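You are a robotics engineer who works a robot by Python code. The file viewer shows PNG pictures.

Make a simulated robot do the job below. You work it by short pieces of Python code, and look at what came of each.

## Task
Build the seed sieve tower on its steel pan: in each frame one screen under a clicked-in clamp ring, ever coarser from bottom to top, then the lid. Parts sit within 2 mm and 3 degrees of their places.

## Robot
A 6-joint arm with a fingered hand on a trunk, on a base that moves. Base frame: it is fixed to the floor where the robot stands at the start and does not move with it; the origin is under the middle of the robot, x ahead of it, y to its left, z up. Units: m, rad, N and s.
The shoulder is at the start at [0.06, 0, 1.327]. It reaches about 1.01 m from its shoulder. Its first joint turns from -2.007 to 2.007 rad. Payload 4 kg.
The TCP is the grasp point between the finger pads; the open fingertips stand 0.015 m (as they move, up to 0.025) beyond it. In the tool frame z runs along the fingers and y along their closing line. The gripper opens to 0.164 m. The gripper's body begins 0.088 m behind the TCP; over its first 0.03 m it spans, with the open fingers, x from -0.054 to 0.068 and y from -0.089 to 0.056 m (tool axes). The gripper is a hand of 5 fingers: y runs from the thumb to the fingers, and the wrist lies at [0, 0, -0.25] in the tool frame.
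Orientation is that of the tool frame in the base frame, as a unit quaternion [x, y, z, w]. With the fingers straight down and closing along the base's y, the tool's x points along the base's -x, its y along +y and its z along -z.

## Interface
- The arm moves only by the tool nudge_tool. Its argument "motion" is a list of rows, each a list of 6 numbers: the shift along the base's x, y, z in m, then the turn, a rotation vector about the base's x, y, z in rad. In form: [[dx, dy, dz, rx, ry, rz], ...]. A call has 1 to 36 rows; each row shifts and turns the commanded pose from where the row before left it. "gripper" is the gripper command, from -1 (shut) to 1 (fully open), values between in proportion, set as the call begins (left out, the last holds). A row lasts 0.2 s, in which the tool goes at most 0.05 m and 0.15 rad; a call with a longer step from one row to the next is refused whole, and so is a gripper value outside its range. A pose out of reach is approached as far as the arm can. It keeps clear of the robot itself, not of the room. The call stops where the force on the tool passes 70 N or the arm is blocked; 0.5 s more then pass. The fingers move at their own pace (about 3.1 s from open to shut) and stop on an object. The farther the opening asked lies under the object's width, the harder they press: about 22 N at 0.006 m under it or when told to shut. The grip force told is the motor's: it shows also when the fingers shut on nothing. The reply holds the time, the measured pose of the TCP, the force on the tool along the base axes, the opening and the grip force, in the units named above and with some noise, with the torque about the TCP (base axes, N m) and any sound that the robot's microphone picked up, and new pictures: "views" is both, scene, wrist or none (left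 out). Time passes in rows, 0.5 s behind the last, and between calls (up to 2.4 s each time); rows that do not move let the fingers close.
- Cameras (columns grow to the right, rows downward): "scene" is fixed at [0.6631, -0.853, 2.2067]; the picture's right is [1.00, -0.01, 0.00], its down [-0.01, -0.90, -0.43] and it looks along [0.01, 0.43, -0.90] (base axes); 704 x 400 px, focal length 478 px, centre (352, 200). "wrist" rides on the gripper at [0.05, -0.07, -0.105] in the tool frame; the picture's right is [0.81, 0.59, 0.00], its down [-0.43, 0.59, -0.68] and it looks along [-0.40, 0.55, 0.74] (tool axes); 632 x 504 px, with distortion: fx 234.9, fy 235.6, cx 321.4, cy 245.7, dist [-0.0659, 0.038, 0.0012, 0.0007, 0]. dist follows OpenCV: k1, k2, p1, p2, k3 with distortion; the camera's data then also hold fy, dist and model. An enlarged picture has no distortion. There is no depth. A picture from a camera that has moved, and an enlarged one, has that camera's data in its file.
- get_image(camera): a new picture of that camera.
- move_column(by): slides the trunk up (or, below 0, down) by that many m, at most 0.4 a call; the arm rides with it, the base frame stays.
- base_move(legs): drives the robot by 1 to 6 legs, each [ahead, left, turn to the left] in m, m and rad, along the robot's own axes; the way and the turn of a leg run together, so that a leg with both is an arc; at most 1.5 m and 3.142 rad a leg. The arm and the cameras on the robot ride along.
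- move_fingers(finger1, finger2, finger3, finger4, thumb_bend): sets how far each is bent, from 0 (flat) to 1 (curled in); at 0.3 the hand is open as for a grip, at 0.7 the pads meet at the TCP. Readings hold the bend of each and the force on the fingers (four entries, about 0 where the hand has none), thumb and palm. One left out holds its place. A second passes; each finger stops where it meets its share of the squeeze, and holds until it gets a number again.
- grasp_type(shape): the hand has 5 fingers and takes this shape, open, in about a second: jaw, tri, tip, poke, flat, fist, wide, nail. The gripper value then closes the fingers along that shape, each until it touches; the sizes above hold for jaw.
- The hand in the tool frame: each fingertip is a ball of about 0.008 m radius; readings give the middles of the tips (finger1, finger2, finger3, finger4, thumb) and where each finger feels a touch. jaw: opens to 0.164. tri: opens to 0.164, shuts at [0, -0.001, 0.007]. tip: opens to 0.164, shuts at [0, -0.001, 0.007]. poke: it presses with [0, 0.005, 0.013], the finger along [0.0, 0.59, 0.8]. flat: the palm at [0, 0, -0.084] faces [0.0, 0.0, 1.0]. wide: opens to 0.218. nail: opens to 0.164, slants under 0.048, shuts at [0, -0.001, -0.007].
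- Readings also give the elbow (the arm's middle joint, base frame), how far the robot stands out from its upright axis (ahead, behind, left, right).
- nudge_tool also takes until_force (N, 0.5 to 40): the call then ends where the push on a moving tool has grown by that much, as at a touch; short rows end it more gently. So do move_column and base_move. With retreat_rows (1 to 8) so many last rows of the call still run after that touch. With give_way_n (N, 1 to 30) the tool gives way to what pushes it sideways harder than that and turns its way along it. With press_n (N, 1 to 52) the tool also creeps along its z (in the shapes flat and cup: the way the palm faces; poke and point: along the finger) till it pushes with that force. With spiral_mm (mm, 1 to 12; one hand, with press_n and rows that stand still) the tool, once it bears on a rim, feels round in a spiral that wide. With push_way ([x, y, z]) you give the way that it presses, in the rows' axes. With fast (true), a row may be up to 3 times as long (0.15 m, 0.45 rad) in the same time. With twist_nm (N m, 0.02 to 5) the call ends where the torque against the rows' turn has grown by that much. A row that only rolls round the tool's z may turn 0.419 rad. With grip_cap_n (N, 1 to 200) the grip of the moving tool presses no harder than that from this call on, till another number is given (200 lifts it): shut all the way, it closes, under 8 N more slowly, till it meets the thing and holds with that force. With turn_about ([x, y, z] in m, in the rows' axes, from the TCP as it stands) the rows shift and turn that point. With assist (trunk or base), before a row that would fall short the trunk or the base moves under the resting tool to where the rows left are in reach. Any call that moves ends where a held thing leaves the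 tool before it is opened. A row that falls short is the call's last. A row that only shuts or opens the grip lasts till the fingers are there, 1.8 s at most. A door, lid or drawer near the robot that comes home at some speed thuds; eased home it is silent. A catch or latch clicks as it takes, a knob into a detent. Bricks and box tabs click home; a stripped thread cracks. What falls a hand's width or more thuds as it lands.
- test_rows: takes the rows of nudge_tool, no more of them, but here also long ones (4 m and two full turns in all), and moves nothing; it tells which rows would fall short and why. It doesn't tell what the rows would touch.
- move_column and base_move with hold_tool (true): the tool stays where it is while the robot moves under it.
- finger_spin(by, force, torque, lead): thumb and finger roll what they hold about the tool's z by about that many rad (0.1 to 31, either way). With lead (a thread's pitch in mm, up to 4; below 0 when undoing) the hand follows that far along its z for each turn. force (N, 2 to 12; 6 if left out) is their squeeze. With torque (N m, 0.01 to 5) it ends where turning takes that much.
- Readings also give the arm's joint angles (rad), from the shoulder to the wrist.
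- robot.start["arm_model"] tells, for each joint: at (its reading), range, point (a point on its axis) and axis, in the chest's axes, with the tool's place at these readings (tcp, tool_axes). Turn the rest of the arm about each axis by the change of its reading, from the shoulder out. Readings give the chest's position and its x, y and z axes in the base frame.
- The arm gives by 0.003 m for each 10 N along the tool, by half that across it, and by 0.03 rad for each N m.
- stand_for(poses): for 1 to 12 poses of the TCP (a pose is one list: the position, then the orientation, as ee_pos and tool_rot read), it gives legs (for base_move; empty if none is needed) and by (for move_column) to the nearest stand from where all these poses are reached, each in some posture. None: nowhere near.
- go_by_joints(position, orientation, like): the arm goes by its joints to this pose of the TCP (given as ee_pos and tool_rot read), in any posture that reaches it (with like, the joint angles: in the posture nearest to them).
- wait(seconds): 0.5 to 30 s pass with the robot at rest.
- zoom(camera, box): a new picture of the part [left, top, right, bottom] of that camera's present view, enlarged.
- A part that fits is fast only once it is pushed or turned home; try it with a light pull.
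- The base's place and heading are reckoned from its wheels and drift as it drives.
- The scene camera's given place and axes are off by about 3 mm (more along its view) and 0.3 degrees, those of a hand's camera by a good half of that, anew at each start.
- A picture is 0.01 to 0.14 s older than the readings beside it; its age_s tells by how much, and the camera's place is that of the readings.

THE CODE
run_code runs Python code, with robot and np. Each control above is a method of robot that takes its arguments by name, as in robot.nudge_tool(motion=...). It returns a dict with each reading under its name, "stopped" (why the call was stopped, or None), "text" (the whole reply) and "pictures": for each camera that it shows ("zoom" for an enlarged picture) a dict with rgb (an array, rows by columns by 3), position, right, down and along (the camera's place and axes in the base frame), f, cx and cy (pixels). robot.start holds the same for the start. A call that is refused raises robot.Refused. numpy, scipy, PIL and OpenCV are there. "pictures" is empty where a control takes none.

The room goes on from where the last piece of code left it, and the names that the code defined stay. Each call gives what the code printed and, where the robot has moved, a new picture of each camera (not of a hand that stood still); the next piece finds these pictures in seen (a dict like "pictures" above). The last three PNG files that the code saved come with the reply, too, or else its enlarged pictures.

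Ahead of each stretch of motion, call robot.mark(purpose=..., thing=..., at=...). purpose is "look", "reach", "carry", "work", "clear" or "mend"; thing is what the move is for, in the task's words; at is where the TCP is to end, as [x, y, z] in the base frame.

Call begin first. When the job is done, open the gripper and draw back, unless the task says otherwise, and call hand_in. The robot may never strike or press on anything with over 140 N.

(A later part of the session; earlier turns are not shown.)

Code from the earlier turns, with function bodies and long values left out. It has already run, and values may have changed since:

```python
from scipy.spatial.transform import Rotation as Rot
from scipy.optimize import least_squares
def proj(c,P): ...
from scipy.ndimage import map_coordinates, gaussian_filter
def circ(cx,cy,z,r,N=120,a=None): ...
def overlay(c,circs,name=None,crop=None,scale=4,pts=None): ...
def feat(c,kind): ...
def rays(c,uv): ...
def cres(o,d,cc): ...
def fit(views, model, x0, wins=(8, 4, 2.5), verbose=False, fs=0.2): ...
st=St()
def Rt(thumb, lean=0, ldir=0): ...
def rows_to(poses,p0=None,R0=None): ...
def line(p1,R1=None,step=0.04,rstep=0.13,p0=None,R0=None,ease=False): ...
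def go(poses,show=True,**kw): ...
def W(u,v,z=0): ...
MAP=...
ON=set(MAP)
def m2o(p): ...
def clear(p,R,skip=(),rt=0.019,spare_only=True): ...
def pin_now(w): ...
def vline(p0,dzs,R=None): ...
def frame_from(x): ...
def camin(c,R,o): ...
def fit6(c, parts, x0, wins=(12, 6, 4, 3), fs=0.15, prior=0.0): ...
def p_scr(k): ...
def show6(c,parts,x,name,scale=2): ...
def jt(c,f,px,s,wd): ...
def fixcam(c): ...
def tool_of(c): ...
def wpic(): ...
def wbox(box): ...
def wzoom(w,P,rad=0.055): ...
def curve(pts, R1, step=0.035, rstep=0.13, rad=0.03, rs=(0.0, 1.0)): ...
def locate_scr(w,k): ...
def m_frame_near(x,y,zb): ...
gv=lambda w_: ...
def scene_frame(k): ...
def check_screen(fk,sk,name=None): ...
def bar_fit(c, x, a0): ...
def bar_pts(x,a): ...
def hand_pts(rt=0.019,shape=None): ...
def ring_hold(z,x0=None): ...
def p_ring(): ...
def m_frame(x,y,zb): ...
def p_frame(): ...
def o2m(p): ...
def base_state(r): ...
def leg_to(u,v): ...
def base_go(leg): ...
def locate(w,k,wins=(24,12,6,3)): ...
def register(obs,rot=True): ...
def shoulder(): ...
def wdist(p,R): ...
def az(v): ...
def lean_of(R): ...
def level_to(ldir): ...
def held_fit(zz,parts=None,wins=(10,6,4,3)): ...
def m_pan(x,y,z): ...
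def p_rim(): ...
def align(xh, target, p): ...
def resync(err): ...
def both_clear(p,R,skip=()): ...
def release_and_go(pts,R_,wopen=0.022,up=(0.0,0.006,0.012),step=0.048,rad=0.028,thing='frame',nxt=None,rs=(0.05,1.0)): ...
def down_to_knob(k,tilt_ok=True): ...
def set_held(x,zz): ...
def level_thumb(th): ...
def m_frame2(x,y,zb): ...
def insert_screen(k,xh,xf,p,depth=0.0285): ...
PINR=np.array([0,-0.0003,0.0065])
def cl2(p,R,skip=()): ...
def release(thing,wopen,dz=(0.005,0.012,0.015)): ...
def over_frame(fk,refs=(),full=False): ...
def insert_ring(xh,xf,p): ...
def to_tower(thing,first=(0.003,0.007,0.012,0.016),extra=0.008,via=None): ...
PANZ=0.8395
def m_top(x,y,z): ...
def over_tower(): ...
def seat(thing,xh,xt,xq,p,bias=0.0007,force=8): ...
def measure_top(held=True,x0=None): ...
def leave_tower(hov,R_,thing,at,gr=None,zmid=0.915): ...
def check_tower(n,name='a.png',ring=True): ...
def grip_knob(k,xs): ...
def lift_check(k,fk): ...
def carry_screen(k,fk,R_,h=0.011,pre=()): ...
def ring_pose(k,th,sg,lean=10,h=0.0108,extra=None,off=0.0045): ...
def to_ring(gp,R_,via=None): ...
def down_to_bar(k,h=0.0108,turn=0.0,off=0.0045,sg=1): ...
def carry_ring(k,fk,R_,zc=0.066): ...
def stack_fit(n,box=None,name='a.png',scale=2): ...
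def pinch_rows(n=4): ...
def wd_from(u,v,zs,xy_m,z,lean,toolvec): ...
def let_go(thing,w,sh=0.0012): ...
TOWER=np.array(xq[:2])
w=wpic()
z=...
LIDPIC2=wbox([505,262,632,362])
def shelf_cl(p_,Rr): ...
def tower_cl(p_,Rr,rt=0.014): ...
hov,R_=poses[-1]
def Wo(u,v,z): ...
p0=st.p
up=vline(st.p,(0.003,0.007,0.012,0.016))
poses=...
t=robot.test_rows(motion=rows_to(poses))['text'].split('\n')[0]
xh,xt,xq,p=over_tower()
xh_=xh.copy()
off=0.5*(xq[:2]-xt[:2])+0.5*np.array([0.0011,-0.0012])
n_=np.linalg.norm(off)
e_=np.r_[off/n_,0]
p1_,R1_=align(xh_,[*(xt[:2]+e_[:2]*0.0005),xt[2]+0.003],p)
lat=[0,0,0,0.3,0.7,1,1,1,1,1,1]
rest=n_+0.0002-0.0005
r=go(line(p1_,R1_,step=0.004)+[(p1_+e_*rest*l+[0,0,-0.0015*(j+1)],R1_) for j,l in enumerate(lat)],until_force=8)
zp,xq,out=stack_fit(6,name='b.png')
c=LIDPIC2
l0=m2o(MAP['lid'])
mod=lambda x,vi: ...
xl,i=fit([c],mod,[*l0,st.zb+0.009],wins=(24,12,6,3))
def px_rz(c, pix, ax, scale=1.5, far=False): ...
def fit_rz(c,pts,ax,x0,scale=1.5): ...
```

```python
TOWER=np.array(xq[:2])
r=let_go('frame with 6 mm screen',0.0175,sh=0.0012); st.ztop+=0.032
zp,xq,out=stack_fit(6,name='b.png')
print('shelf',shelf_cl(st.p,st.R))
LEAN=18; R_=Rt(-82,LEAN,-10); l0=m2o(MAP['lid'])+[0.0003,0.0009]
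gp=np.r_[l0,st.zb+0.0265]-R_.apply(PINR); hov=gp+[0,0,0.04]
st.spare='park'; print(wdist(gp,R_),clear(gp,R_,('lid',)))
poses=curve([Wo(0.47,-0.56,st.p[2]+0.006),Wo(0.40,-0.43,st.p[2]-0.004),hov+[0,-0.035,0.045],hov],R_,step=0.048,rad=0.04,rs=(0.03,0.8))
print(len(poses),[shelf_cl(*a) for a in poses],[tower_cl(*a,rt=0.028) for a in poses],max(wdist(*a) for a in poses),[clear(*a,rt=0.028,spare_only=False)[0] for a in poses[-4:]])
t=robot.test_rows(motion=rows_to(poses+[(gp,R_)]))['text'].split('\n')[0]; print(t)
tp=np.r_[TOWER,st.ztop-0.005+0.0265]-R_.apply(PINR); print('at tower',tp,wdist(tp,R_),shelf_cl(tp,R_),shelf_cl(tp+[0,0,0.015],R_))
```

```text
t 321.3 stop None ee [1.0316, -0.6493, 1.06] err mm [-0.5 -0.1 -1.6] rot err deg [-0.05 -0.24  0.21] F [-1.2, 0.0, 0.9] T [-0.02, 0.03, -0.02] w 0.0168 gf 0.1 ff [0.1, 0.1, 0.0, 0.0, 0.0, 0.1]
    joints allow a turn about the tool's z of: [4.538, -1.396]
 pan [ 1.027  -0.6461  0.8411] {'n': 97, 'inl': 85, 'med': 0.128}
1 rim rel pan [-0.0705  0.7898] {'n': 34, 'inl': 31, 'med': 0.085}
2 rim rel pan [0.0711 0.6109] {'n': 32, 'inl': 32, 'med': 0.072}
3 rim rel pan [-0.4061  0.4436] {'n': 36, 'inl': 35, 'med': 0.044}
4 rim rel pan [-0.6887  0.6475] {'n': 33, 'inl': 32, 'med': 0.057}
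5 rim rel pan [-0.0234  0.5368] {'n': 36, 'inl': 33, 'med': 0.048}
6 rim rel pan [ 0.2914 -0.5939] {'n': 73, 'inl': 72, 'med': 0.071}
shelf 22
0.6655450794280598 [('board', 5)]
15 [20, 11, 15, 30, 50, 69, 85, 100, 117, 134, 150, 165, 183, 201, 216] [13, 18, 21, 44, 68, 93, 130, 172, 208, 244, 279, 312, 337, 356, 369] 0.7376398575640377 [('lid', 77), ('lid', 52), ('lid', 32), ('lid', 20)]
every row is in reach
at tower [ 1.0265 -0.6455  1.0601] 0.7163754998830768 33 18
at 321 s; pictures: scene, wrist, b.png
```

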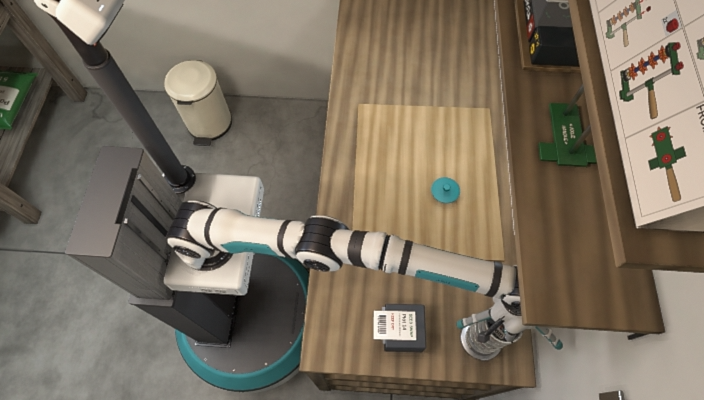

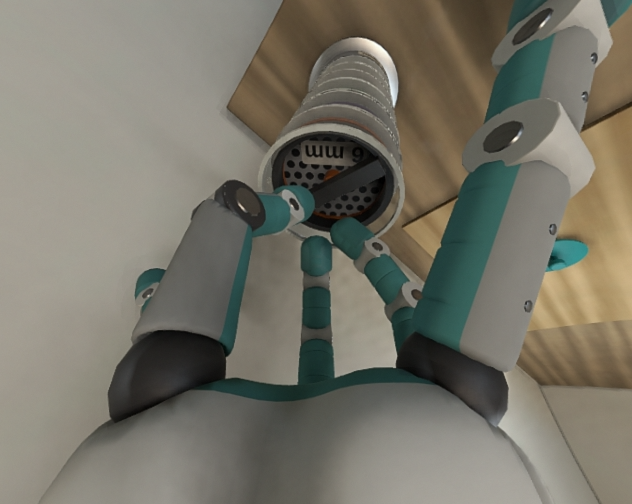

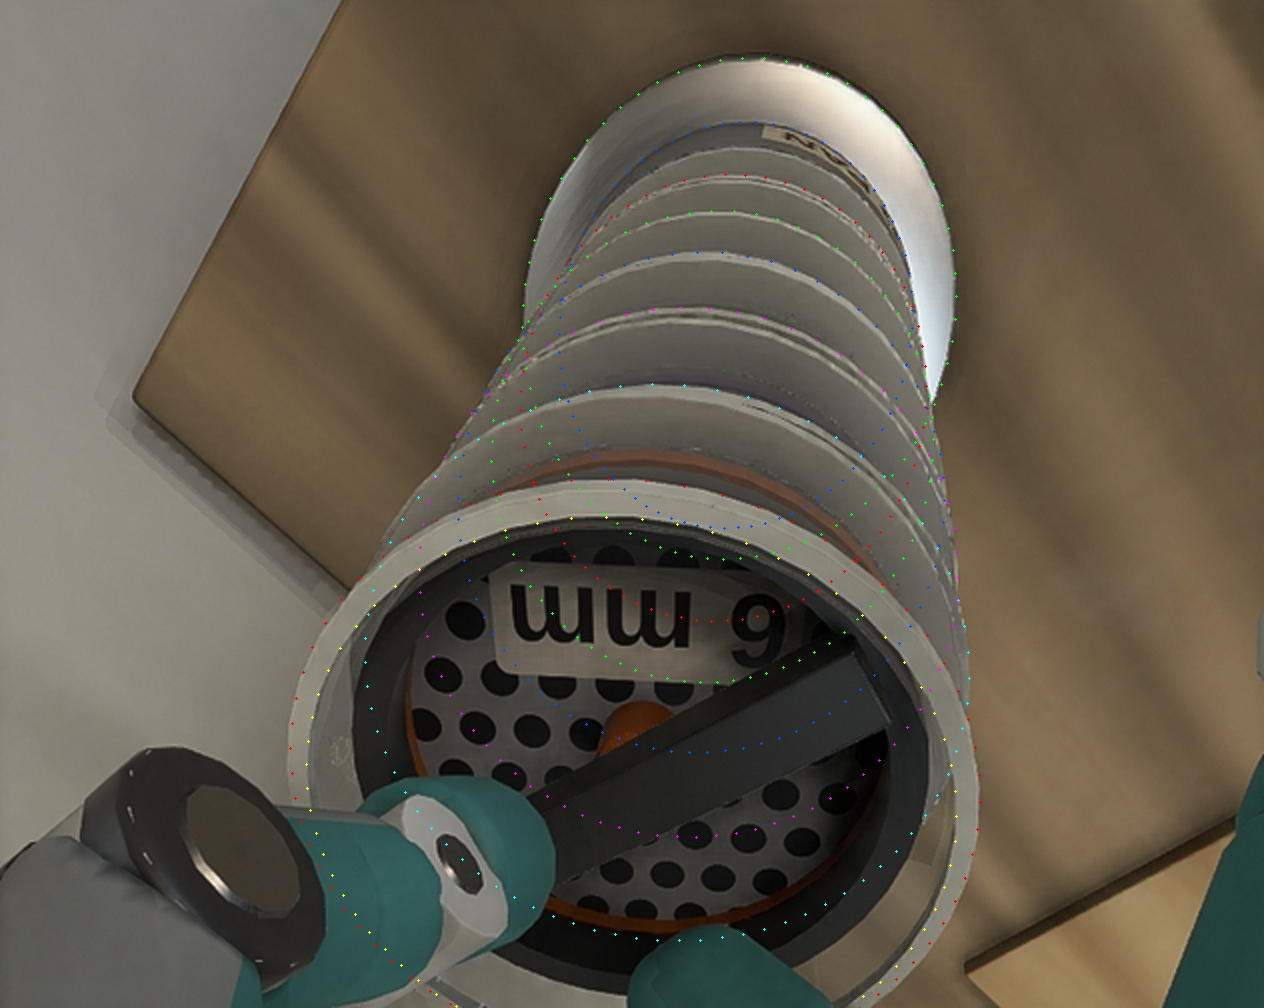

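```python
poses=curve([Wo(0.45,-0.578,st.p[2]+0.003),Wo(0.39,-0.45,st.p[2]-0.006),hov+[0,-0.035,0.045],hov],R_,step=0.048,rad=0.035,rs=(0.0,0.7))
sc=[shelf_cl(*a) for a in poses]; tc=[tower_cl(*a,rt=0.028) for a in poses]
print(len(poses),sc,tc,max(wdist(*a) for a in poses))
t=robot.test_rows(motion=rows_to(poses+[(gp,R_)]))['text'].split('\n')[0]; print(t)
assert min(sc)>=20 and min(tc)>=10 and t.startswith('every')
robot.mark(purpose='reach',thing='lid',at=list(gp))
r=go(poses,gripper=gv(0.04)); print(r['joint angles'],r['fingertips'])
check_tower(6,'b.png')
w=wpic(); z=wzoom(w,[*l0,st.zb+0.012],rad=0.062)
xl,i=fit([z],lambda x,vi:[((x[0],x[1],x[2]+0.008,0.047),'lid',1,None)],[*l0,st.zb],wins=(20,10,5,3)); print(xl,i)
overlay(z,[(xl[0],xl[1],xl[2]+0.008,0.047),(xl[0],xl[1],xl[2]+0.031,0.010),(xl[0],xl[1],xl[2]+0.029,0.012),(xl[0],xl[1],xl[2]+0.021,0.012)],'a.png',scale=1.6)
```

```text
16 [22, 24, 28, 41, 59, 77, 90, 103, 116, 130, 144, 156, 167, 184, 201, 216] [11, 16, 22, 39, 57, 74, 105, 144, 181, 216, 250, 284, 315, 339, 357, 369] 0.7348043069328913
every row is in reach
t 325.7 stop None ee [0.9802, -0.175, 0.8838] err mm [ 0.9  0.  -1.1] rot err deg [ 0.17 -0.01  0.27] F [0.2, 0.0, -0.8] T [0.01, -0.03, 0.0] w 0.0394 gf 0.0 ff [0.1, 0.0, 0.0, 0.1, 0.0, 0.1]
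    joints allow a turn about the tool's z of: [4.189, -1.745]
[-0.494, 0.911, 0.0, 1.241, -0.241, 0.731, -1.169] [[0.1117, -0.036, -0.0102], [0.0166, 0.0215, 0.0062], [-0.0159, 0.0235, 0.0074], [-0.1119, -0.0362, -0.0086], [0.0003, -0.0274, 0.0069]]
Traceback (most recent call last):
  File "code145", line 8, in <module>
    check_tower(6,'b.png')
    ~~~~~~~~~~~^^^^^^^^^^^
  File "code77", line 3, in check_tower
    c=Zat(np.r_[MAP['pan'],0.85+0.016*n]); zt_=0.843-0.0045+0.0372+0.032*(n-1)
  File "code9", line 6, in Zat
    u,v=proj(sc,P)[0]; hw=hw or 58.5; hh=hw*400/704; W,H=704,400
        ~~~~^^^^^^
  File "code4", line 19, in proj
    q=(P-np.array(c['position']))@camR(c).T
                  ~^^^^^^^^^^^^
TypeError: list indices must be integers or slices, not str
at 326 s; pictures: scene, wrist
```

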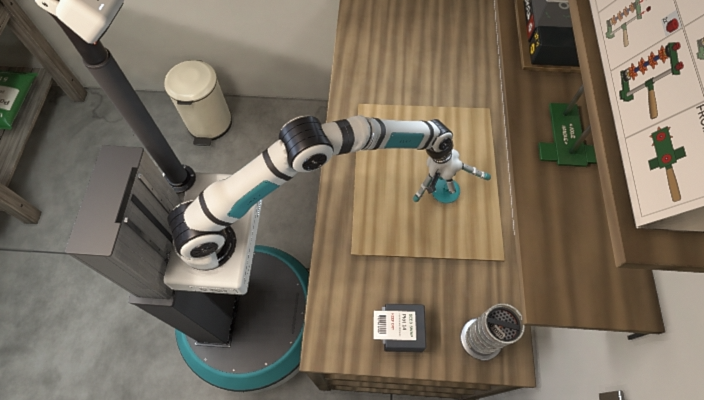

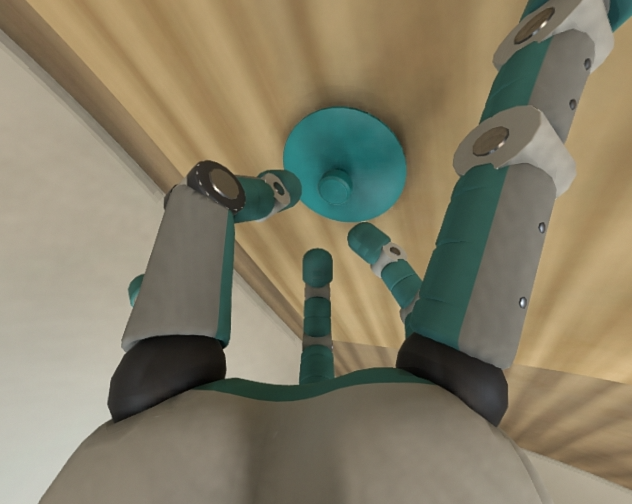

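```python
sc=robot.start['pictures']['scene']
check_tower(6,'b.png')
w=wpic(); z=wzoom(w,[*l0,st.zb+0.012],rad=0.062)
xl,i=fit([z],lambda x,vi:[((x[0],x[1],x[2]+0.008,0.047),'lid',1,None)],[*l0,st.zb],wins=(20,10,5,3)); print(xl,i)
overlay(z,[(xl[0],xl[1],xl[2]+0.008,0.047),(xl[0],xl[1],xl[2]+0.031,0.010),(xl[0],xl[1],xl[2]+0.029,0.012),(xl[0],xl[1],xl[2]+0.021,0.012)],'a.png',scale=1.6)
```

```text
pan moved mm [0.0166 0.0059] {'n': 103, 'inl': 97, 'med': 0.074}
top rim rel pan mm [ 0.5377 -0.677 ] {'n': 103, 'inl': 103, 'med': 0.088}
  free z [-0.2031 -1.1398  2.4398] {'n': 103, 'inl': 103, 'med': 0.048}
ring top under rim mm 10.861003822961512 {'n': 59, 'inl': 58, 'med': 0.068}
[ 0.981  -0.1743  0.8107] {'n': 108, 'inl': 108, 'med': 0.054}
at 326 s; pictures: b.png, a.png
```

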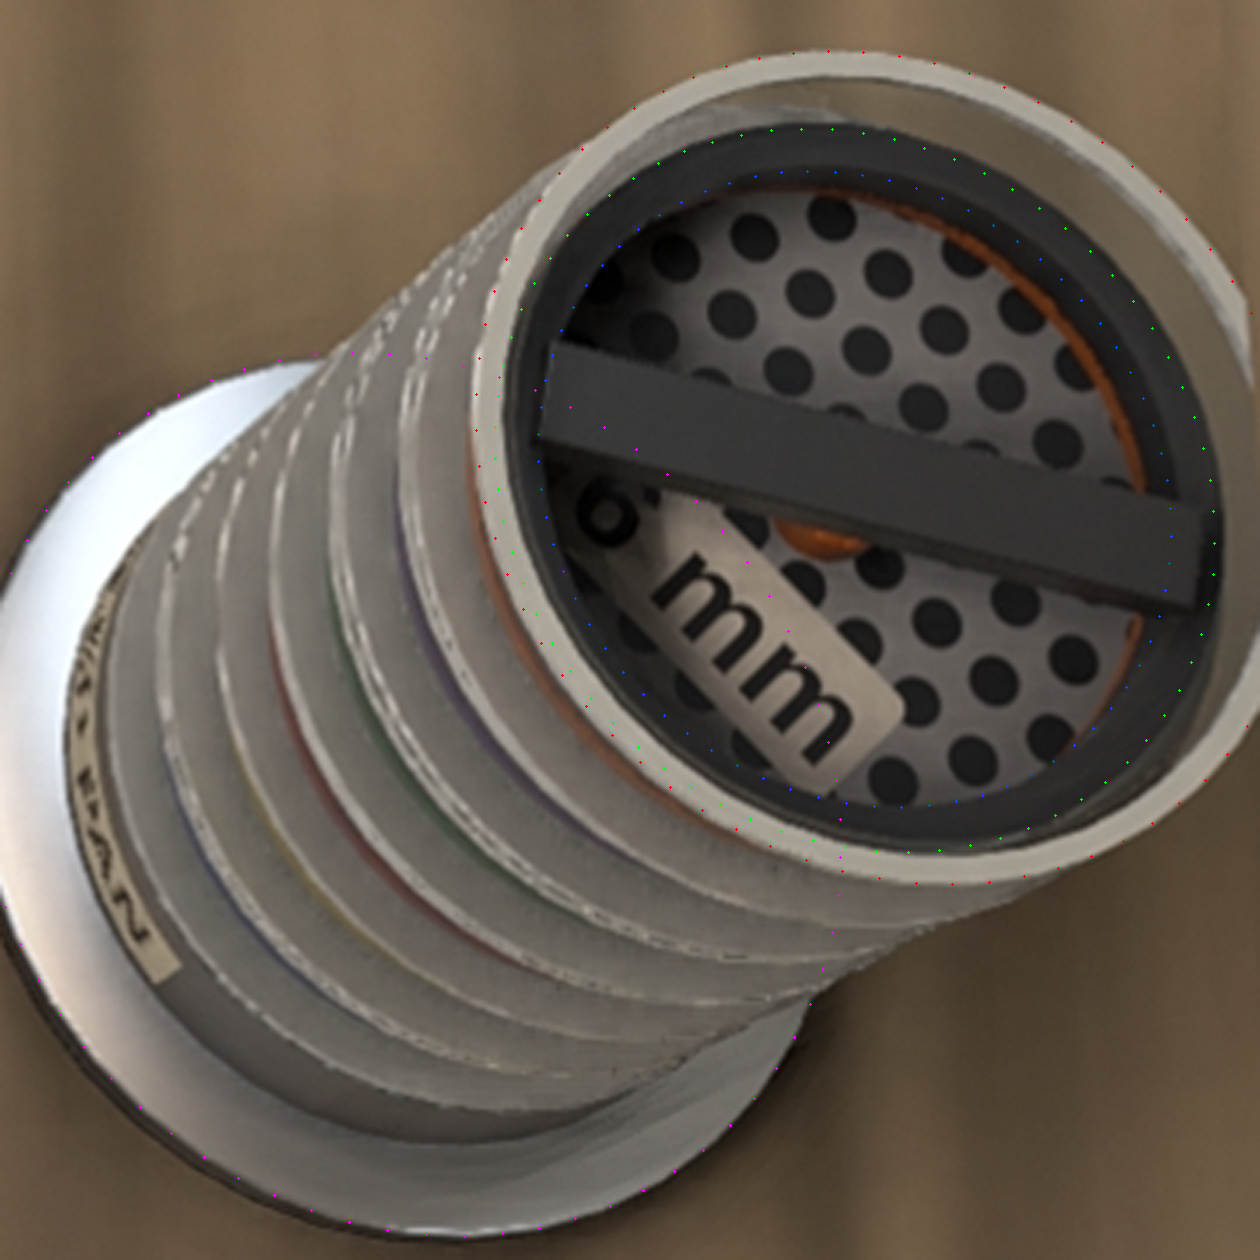

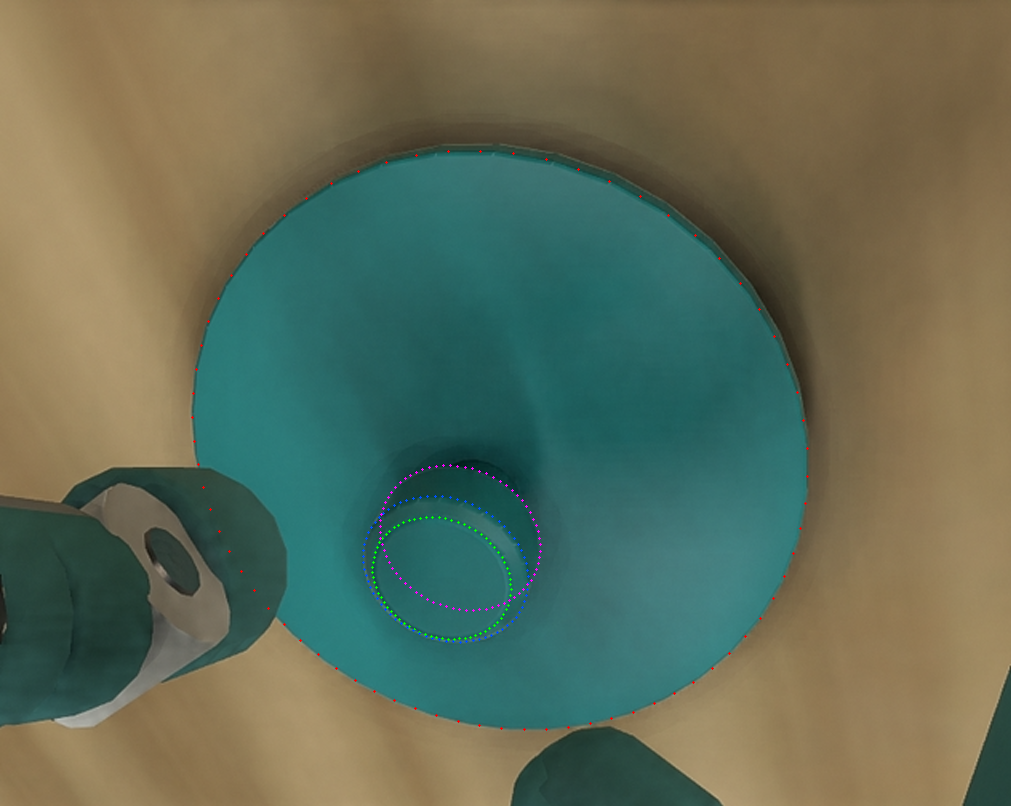

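```python
PINL=np.array([0,0,0.0066]); p,R=tool_of(z)
d=np.r_[xl[:2],xl[2]+0.0262]-(p+R.apply(PINL)); print(d); assert np.abs(d[:2]).max()<0.006
tp=st.p+d; robot.mark(purpose='reach',thing='lid',at=list(tp))
r=go(line(tp+[0,0,0.010],st.R,step=0.009)+vline(tp+[0,0,0.010],[-0.005,-0.003,-0.002]),until_force=3)
if r['stopped']: st.p[2]=r['ee_pos'][2]
def p_lid(): return [((0,0,0.008,0.047),'lid',1,None)]
zz=wbox([225,115,425,275]); p,R=tool_of(zz)
x,i=fit([zz],lambda x,vi:[((x[0],x[1],x[2]+0.008,0.047),'lid',1,None)],xl,wins=(20,10,5,3)); print(i,'lid vs pin',(x-(p+R.apply(PINL)))*1000)
st.held=R.inv().apply(x-p); st.heldR=R.inv(); st.parts=p_lid()
print('tips over lid bottom',[round(float((p+R.apply(r['fingertips'][j]))[2]-x[2])*1000,1) for j in range(5)])
overlay(zz,[(x[0],x[1],x[2]+0.008,0.047),(x[0],x[1],x[2]+0.031,0.010),(x[0],x[1],x[2]+0.021,0.012)],'a.png',scale=1.5)
```

```text
[-0.0006  0.0004 -0.0398]
t 327.9 stop None ee [0.9779, -0.1756, 0.8437] err mm [-0.8 -1.  -1.3] rot err deg [ 0.17 -0.01  0.27] F [-0.1, 0.0, 0.0] T [-0.01, 0.03, 0.02] w 0.0394 gf 0.1 ff [0.0, 0.1, 0.1, 0.0, 0.0, 0.1]
    joints allow a turn about the tool's z of: [4.014, -1.745]
{'n': 87, 'inl': 85, 'med': 0.054} lid vs pin [  0.1445   0.3171 -25.8935]
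tips over lid bottom [12.3, 19.8, 27.6, 76.7, 28.1]
at 328 s; pictures: scene, wrist, a.png
```

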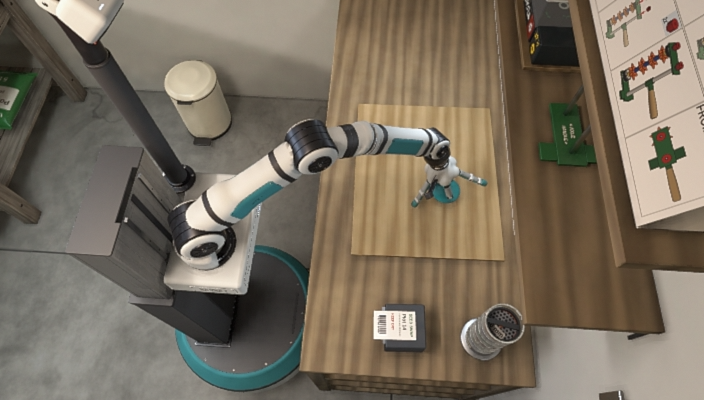

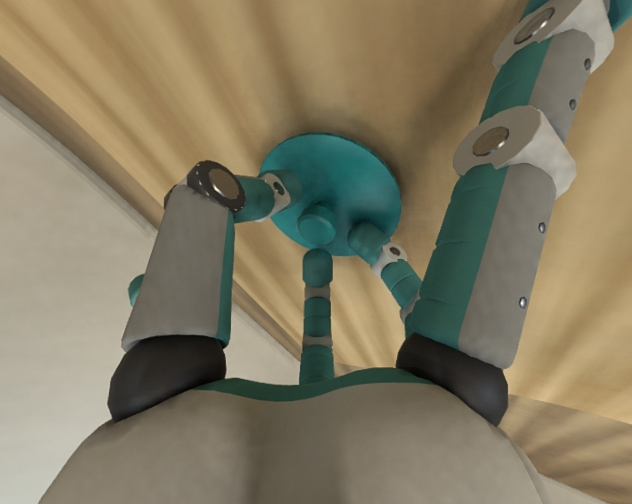

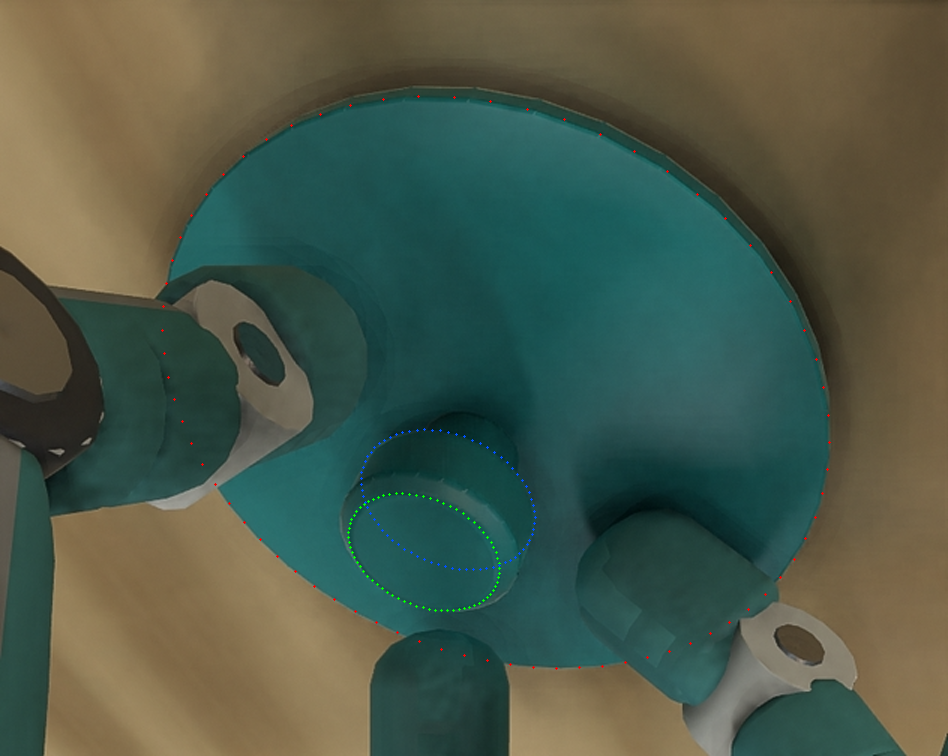

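```python
ON.discard('lid'); st.spare='hold'
robot.mark(purpose='carry',thing='lid',at=list(np.r_[TOWER,1.06]))
r=go(pinch_rows(4)+vline(st.p,[0.004,0.008,0.010]),gripper=-1,grip_cap_n=13); print(r['fingertips'])
zz=wbox([225,115,425,275]); xh=held_fit(zz,wins=(24,14,8,4,3)); set_held(xh,zz)
overlay(camin(zz,*frame_from(xh)),[(0,0,0.008,0.047),(0,0,0.031,0.010),(0,0,0.021,0.012)],'a.png',scale=1.5)
```

```text
t 330.4 stop None ee [0.9787, -0.1747, 0.8657] err mm [ 0.  -0.1 -1.3] rot err deg [ 0.17 -0.01  0.27] F [-0.1, -0.4, -0.3] T [0.01, 0.02, 0.02] w 0.0182 gf 9.5 ff [0.1, 5.3, 5.6, 0.0, 9.1, 0.0]
    touch: [-, [0.0098, 0.0112, 0.0076], [-0.0074, 0.0102, 0.0058], -, [0.0006, -0.0099, 0.0059]] | joints allow a turn about the tool's z of: [4.014, -1.745]
[[0.0974, -0.0306, 0.0004], [0.0102, 0.0162, 0.007], [-0.0095, 0.0149, 0.006], [-0.0929, -0.0306, 0.0035], [0.0, -0.0166, 0.0072]]
held [ 0.9804 -0.1717  0.8339] tilt [ 0.3  -3.61] in tool [0.0069 0.0044 0.032 ] {'n': 126, 'inl': 107, 'med': 0.077}
at 330 s; pictures: scene, wrist, a.png
```

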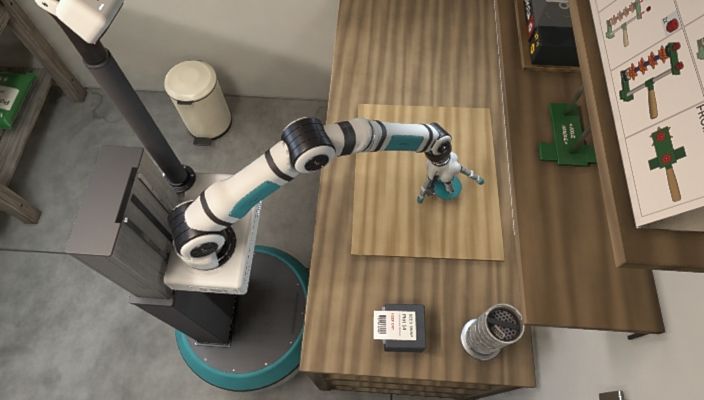

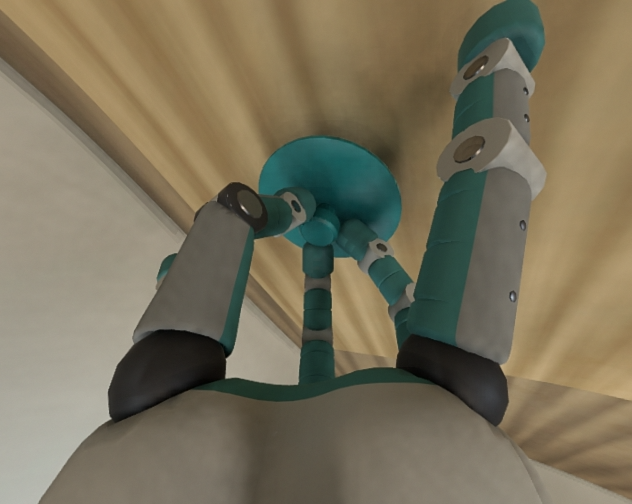

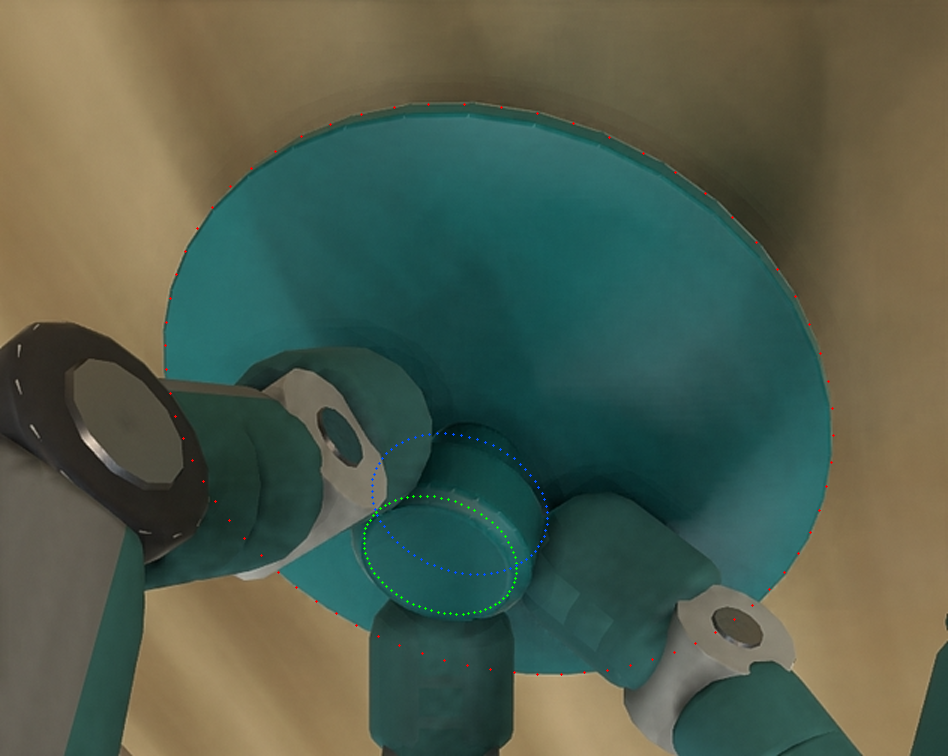

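```python
_feat0=feat
def feat(c,kind):
    if kind=='lidr':
        if '_f_lidr' not in c:
            im=np.asarray(c['rgb'],float)+2; c['_f_lidr']=gaussian_filter(np.clip(200*(im[...,1]-im[...,0])/(im[...,1]+im[...,0]),-10,45)*2,0.7)
        return c['_f_lidr']
    return _feat0(c,kind)
def p_lid(): return [((0,0,0.005,0.047),'lidr',1,'near'),((0,0,0.008,0.047),'lidr',1,'far')]
st.parts=p_lid()
xh=held_fit(zz,wins=(14,8,4,3)); set_held(xh,zz)
overlay(camin(zz,*frame_from(xh)),[(0,0,0.008,0.047),(0,0,0.031,0.010),(0,0,0.021,0.012),(0,0,0.005,0.047)],'a.png',scale=1.5)
# the same model on the picture of the lid lying level on the board
x0,i=fit6(z,p_lid(),[*xl,0,0]); print(x0[:3],np.degrees(x0[3:]),i)
print(lean_of(level_thumb(-82)))
```

```text
held [ 0.9807 -0.1714  0.8345] tilt [-0.8  -2.74] in tool [0.0064 0.0046 0.0316] {'n': 118, 'inl': 113, 'med': 0.033}
[ 0.9811 -0.1742  0.8109] [-0.3424 -0.0591] {'n': 152, 'inl': 152, 'med': 0.037}
(15.288385379992627, -7.283243902797181)
at 330 s; pictures: a.png
```

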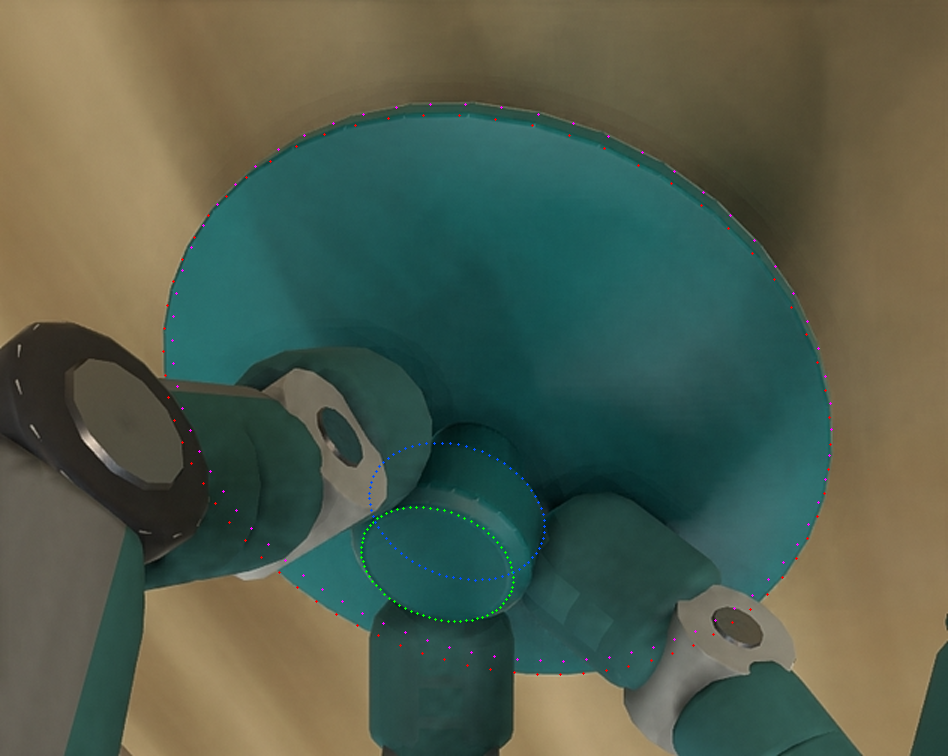

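```python
R_=st.R; hov=np.r_[TOWER,st.ztop+0.010]-R_.apply(st.held); print(hov,shelf_cl(hov,R_),wdist(hov,R_))
short=Wo(0.405,-0.545,hov[2]+0.004)
poses=curve([st.p+[0,-0.02,0.06],Wo(0.385,-0.43,hov[2]+0.004),short],R_,step=0.042,rad=0.05)
scl=[shelf_cl(*a) for a in poses]; tcl=[tower_cl(*a,rt=0.02) for a in poses]
print(len(poses),scl,tcl,[(round(float(np.linalg.norm((a[0]+a[1].apply(st.held))[:2]-TOWER)),3),round(float((a[0]+a[1].apply(st.held))[2]-st.ztop),3)) for a in poses[-6:]])
t=robot.test_rows(motion=rows_to(poses+[(hov,R_)]))['text'].split('\n')[0]; print(t)
assert min(scl)>25 and min(tcl)>15 and t.startswith('every')
robot.mark(purpose='carry',thing='lid',at=list(hov-[0,0,0.015]))
r=go(poses); print(r['joint angles'],r['elbow'])
zz=wbox([225,115,425,275]); xh=held_fit(zz,wins=(14,8,4,3)); set_held(xh,zz)
overlay(camin(zz,*frame_from(xh)),[(0,0,0.008,0.047),(0,0,0.031,0.010),(0,0,0.021,0.012),(0,0,0.005,0.047)],'a.png',scale=1.5)
```

```text
[ 1.0255 -0.648   1.0748] 18 0.7209777772458563
16 [217, 199, 180, 164, 150, 138, 126, 115, 106, 98, 93, 88, 83, 79, 75, 73] [364, 354, 337, 314, 287, 257, 227, 198, 174, 154, 128, 104, 84, 71, 66, 59] [(0.212, 0.002), (0.184, 0.01), (0.159, 0.013), (0.138, 0.014), (0.122, 0.014), (0.112, 0.014)]
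every row is in reach
t 334.8 stop None ee [0.9295, -0.5912, 1.0788] err mm [0.6 1.  0. ] rot err deg [ 0.17 -0.01  0.27] F [0.5, 0.9, -0.2] T [0.02, 0.01, 0.01] w 0.0182 gf 8.5 ff [0.1, 5.5, 5.1, 0.0, 9.3, 0.0]
    touch: [-, [0.0092, 0.0103, 0.008], [-0.0087, 0.0098, 0.006], -, [-0.0001, -0.01, 0.0067]] | joints allow a turn about the tool's z of: [4.887, -0.873]
[0.178, 0.471, 0.0, 1.457, 0.052, 0.901, -2.026] [0.477, -0.4688, 1.4216]
held [ 0.9319 -0.5898  1.0466] tilt [-0.84 -2.75] in tool [0.006  0.0044 0.0317] {'n': 117, 'inl': 112, 'med': 0.041}
at 335 s; pictures: scene, wrist, a.png
```

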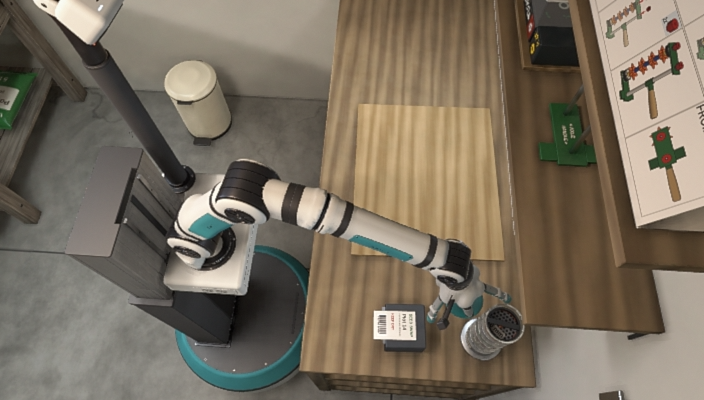

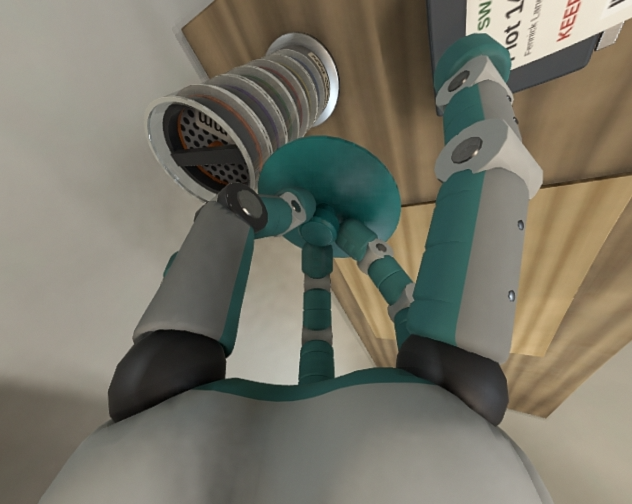

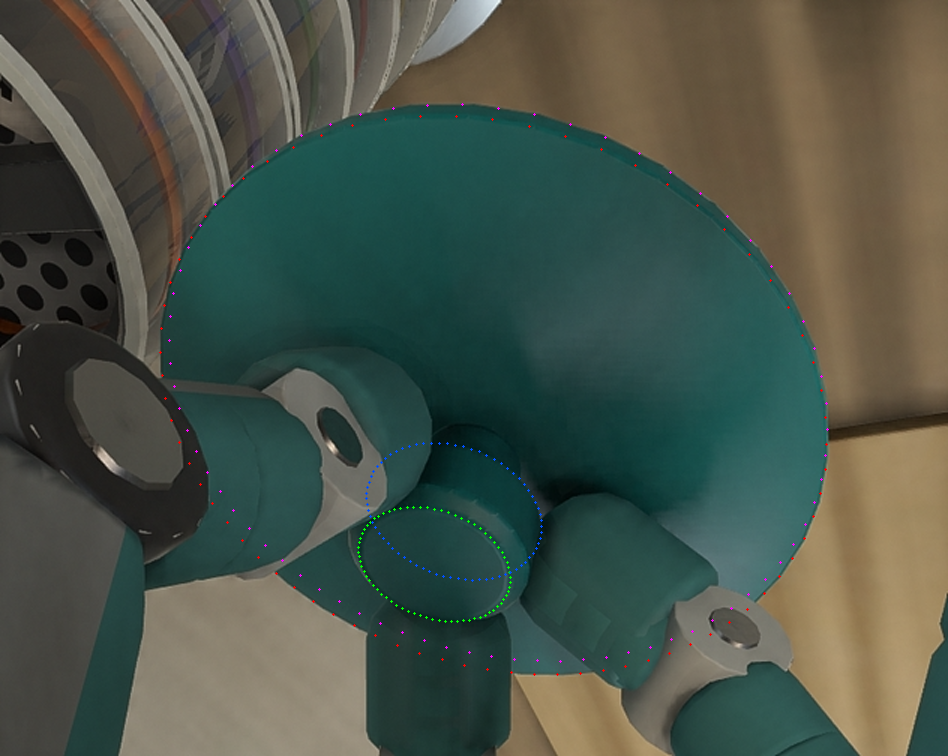

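```python
zt=wbox([135,25,350,215])
xr,i=fit([zt],lambda x,vi:[((x[0],x[1],x[2],0.0441),'white',-1,'near'),((x[0],x[1],x[2]-0.0025,0.0471),'white',1,'near'),((x[0],x[1],x[2],0.0441),'white',-1,'far')],[*TOWER,st.ztop],wins=(14,8,4,3)); print('rim',xr,i,'lid over rim',(xh[2]-xr[2])*1000)
assert i['inl']>60 and xh[2]-xr[2]>0.011
xy=0.5*(xr[:2]+TOWER)
hov=np.r_[xy,xr[2]+0.009]-(xh[:3]-st.p); print(hov,shelf_cl(hov,st.R))
dirn=(hov-st.p)*[1,1,0]; dirn/=np.linalg.norm(dirn)
poses=curve([hov-dirn*0.05+[0,0,0.002],hov],st.R,step=0.03); print([shelf_cl(*a) for a in poses],[tower_cl(*a,rt=0.02) for a in poses])
r=go(poses); print(r['elbow'])
zz=wbox([225,115,425,275]); xh=held_fit(zz,wins=(14,8,4,3)); set_held(xh,zz); p=tool_of(zz)[0]
w=wpic(); q=proj(w,np.r_[circ(*TOWER,PANZ-0.033,0.066,N=24),circ(*TOWER,st.ztop,0.052,N=24)])
zp=wbox([int(q[:,0].min())-4,max(0,int(q[:,1].min())-4),int(q[:,0].max())+4,int(min(q[:,1].max(),215))])
xq,i=fit([zp],lambda x,vi:m_pan(*x),[*TOWER,PANZ],wins=(14,8,4,3)); print(' pan',xq,i)
zt_=xq[2]+0.0009+0.032*6
xt,i=fit([zp],lambda x,vi:m_top(x[0],x[1],zt_),xq[:2],wins=(8,5,3)); xt=np.r_[xt,zt_]; print(' top',xt,i,'offset mm',(xt-xh[:3])*1000)
overlay(zp,[m[0] for m in m_top(*xt)]+[m[0] for m in m_pan(*xq)],'a.png',scale=2)
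```

```text
rim [ 1.0264 -0.6474  1.0331] {'n': 131, 'inl': 123, 'med': 0.038} lid over rim 13.557977531082344
[ 1.0245 -0.6492  1.0742] 19
[61, 46, 32, 22, 19] [47, 34, 26, 22, 22]
t 336.3 stop None ee [1.0231, -0.6497, 1.0727] err mm [-1.4 -0.5 -1.5] rot err deg [0.18 0.1  0.16] F [-0.1, -0.8, 0.6] T [-0.01, -0.04, 0.04] w 0.0181 gf 8.7 ff [0.0, 5.5, 5.1, 0.0, 9.2, 0.0]
    touch: [-, [0.008, 0.0096, 0.0078], [-0.0082, 0.0107, 0.0059], -, [-0.0004, -0.0101, 0.0067]] | joints allow a turn about the tool's z of: [5.061, -0.873]
[0.5604, -0.505, 1.3345]
held [ 1.0258 -0.6471  1.0404] tilt [-0.77 -2.83] in tool [0.0059 0.0044 0.0317] {'n': 117, 'inl': 91, 'med': 0.061}
 pan [ 1.0262 -0.6458  0.8411] {'n': 96, 'inl': 86, 'med': 0.115}
 top [ 1.0258 -0.6472  1.034 ] {'n': 106, 'inl': 82, 'med': 0.121} offset mm [ 0.0407 -0.0325 -6.3904]
at 336 s; pictures: scene, wrist, a.png
```

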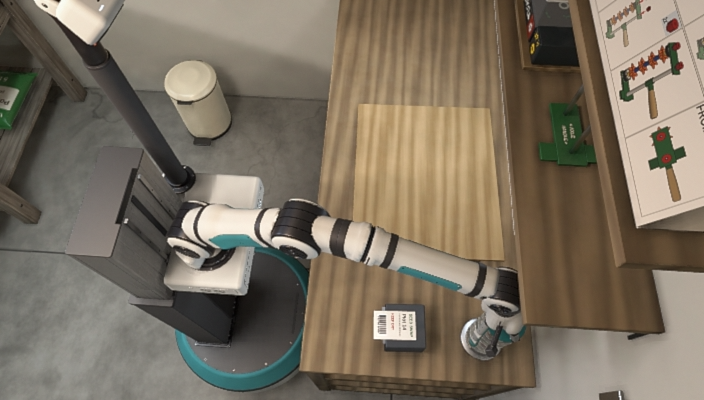

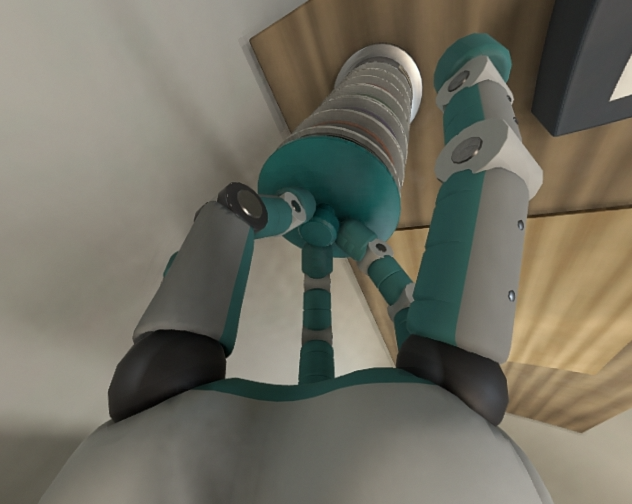

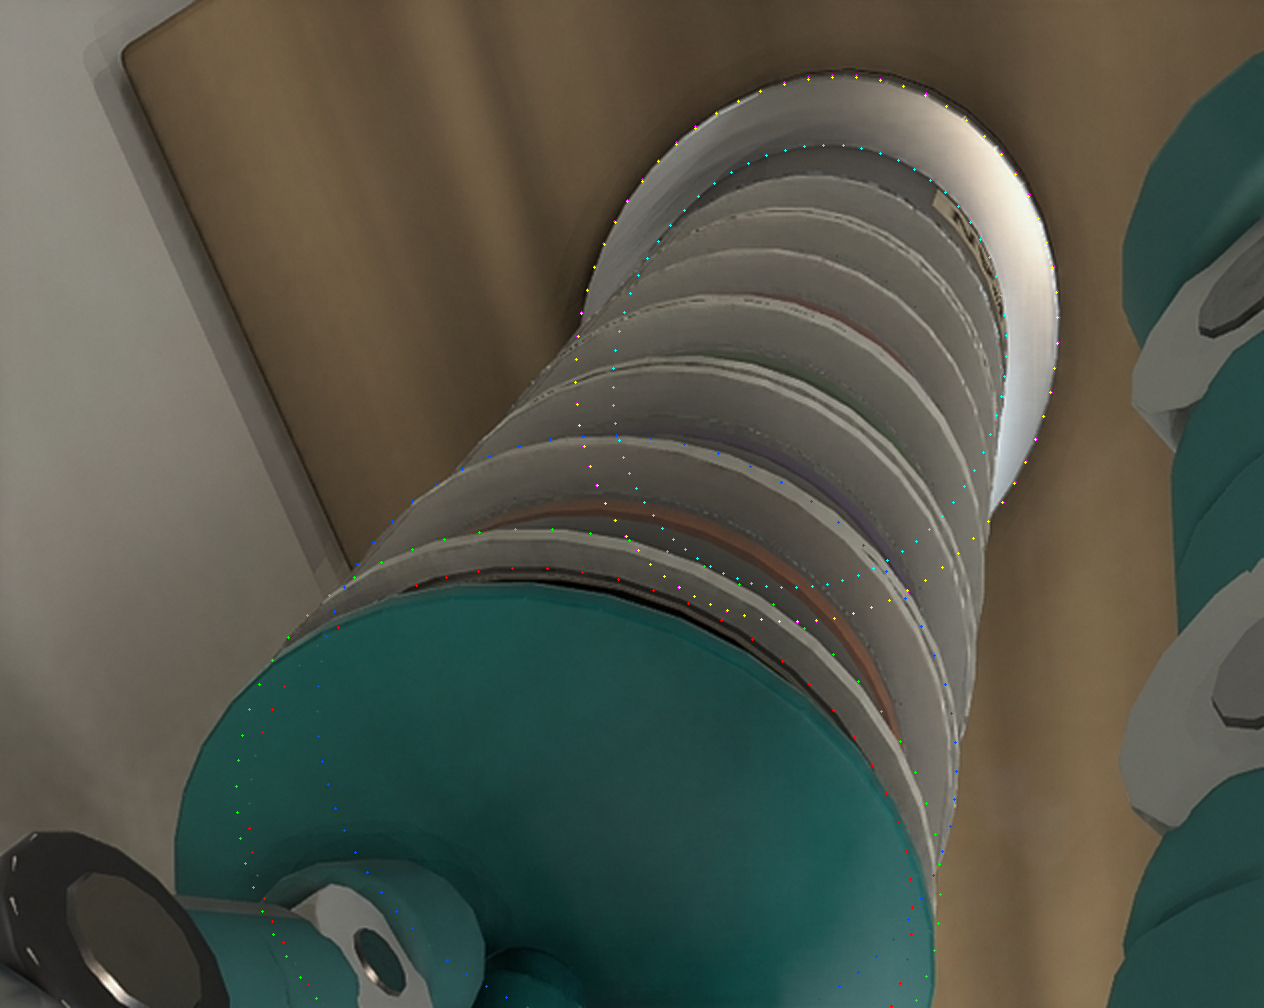

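```python
xh_=xh.copy(); xh_[3:]*=0.95
off=xq[:2]-xt[:2]; tgt=xt[:2]+off/np.linalg.norm(off)*0.0005
p1_,R1_=align(xh_,[*tgt,xt[2]+0.0025],p); print('shift',p1_-st.p,wdist(p1_,R1_),shelf_cl(p1_,R1_),lean_of(R1_))
robot.mark(purpose='work',thing='lid',at=list(p1_-[0,0,0.0075]))
pm=(st.p+p1_)/2; Rm=Rot.from_rotvec((R1_*st.R.inv()).as_rotvec()*0.5)*st.R
r=go([(pm,Rm),(p1_,R1_)]+vline(p1_,[-0.0015]*11,R1_),until_force=10)
st.p=np.array([p1_[0],p1_[1],r['ee_pos'][2]+0.0005]); print(r['fingertips'])
zz=wbox([225,115,425,275]); xh2=held_fit(zz,wins=(14,8,4,3))
zp=wbox([int(q[:,0].min())-10,max(0,int(q[:,1].min())-4),int(q[:,0].max())+4,int(min(q[:,1].max(),215))])
xq2,i=fit([zp],lambda x,vi:m_pan(*x),[*TOWER,PANZ],wins=(14,8,4,3)); print(' pan',xq2,i,'lid rel pan',(xh2[:3]-xq2)*1000,'expected z',0.9+192-5)
overlay(zp,[(xh2[0],xh2[1],xh2[2]+0.005,0.047)],'a.png',scale=2)
overlay(camin(zz,*frame_from(xh2)),[(0,0,0.008,0.047),(0,0,0.031,0.010),(0,0,0.005,0.047)],'b.png',scale=1.5)
```

```text
shift [ 0.0017  0.     -0.0038] 0.7322360262841974 18 (15.225409004511702, -9.061305339407712)
t 339.2 stop None ee [1.0247, -0.6491, 1.0574] err mm [-1.5  0.1  3.5] rot err deg [-0.02 -0.45  0.27] F [-0.9, -0.7, 6.6] T [-0.03, 0.01, 0.01] w 0.0193 gf 12.9 ff [0.1, 8.1, 6.8, 0.1, 13.0, 0.0]
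    touch: [-, [0.0086, 0.0099, 0.0071], [-0.0081, 0.0104, 0.0049], -, [-0.0006, -0.0108, 0.0055]] | joints allow a turn about the tool's z of: [5.061, -0.873]
[[0.0885, -0.0288, 0.0044], [0.0112, 0.0147, 0.0062], [-0.0106, 0.0147, 0.0059], [-0.0891, -0.0288, 0.0052], [0.0, -0.0166, 0.0072]]
held [ 1.027  -0.6473  1.0269] tilt [-0.2   0.04] in tool [0.0062 0.004  0.0302] {'n': 118, 'inl': 110, 'med': 0.041}
 pan [ 1.0268 -0.6466  0.841 ] {'n': 99, 'inl': 86, 'med': 0.124} lid rel pan [  0.1635  -0.7112 185.9263] expected z 187.9
at 339 s; pictures: scene, wrist, a.png, b.png
```

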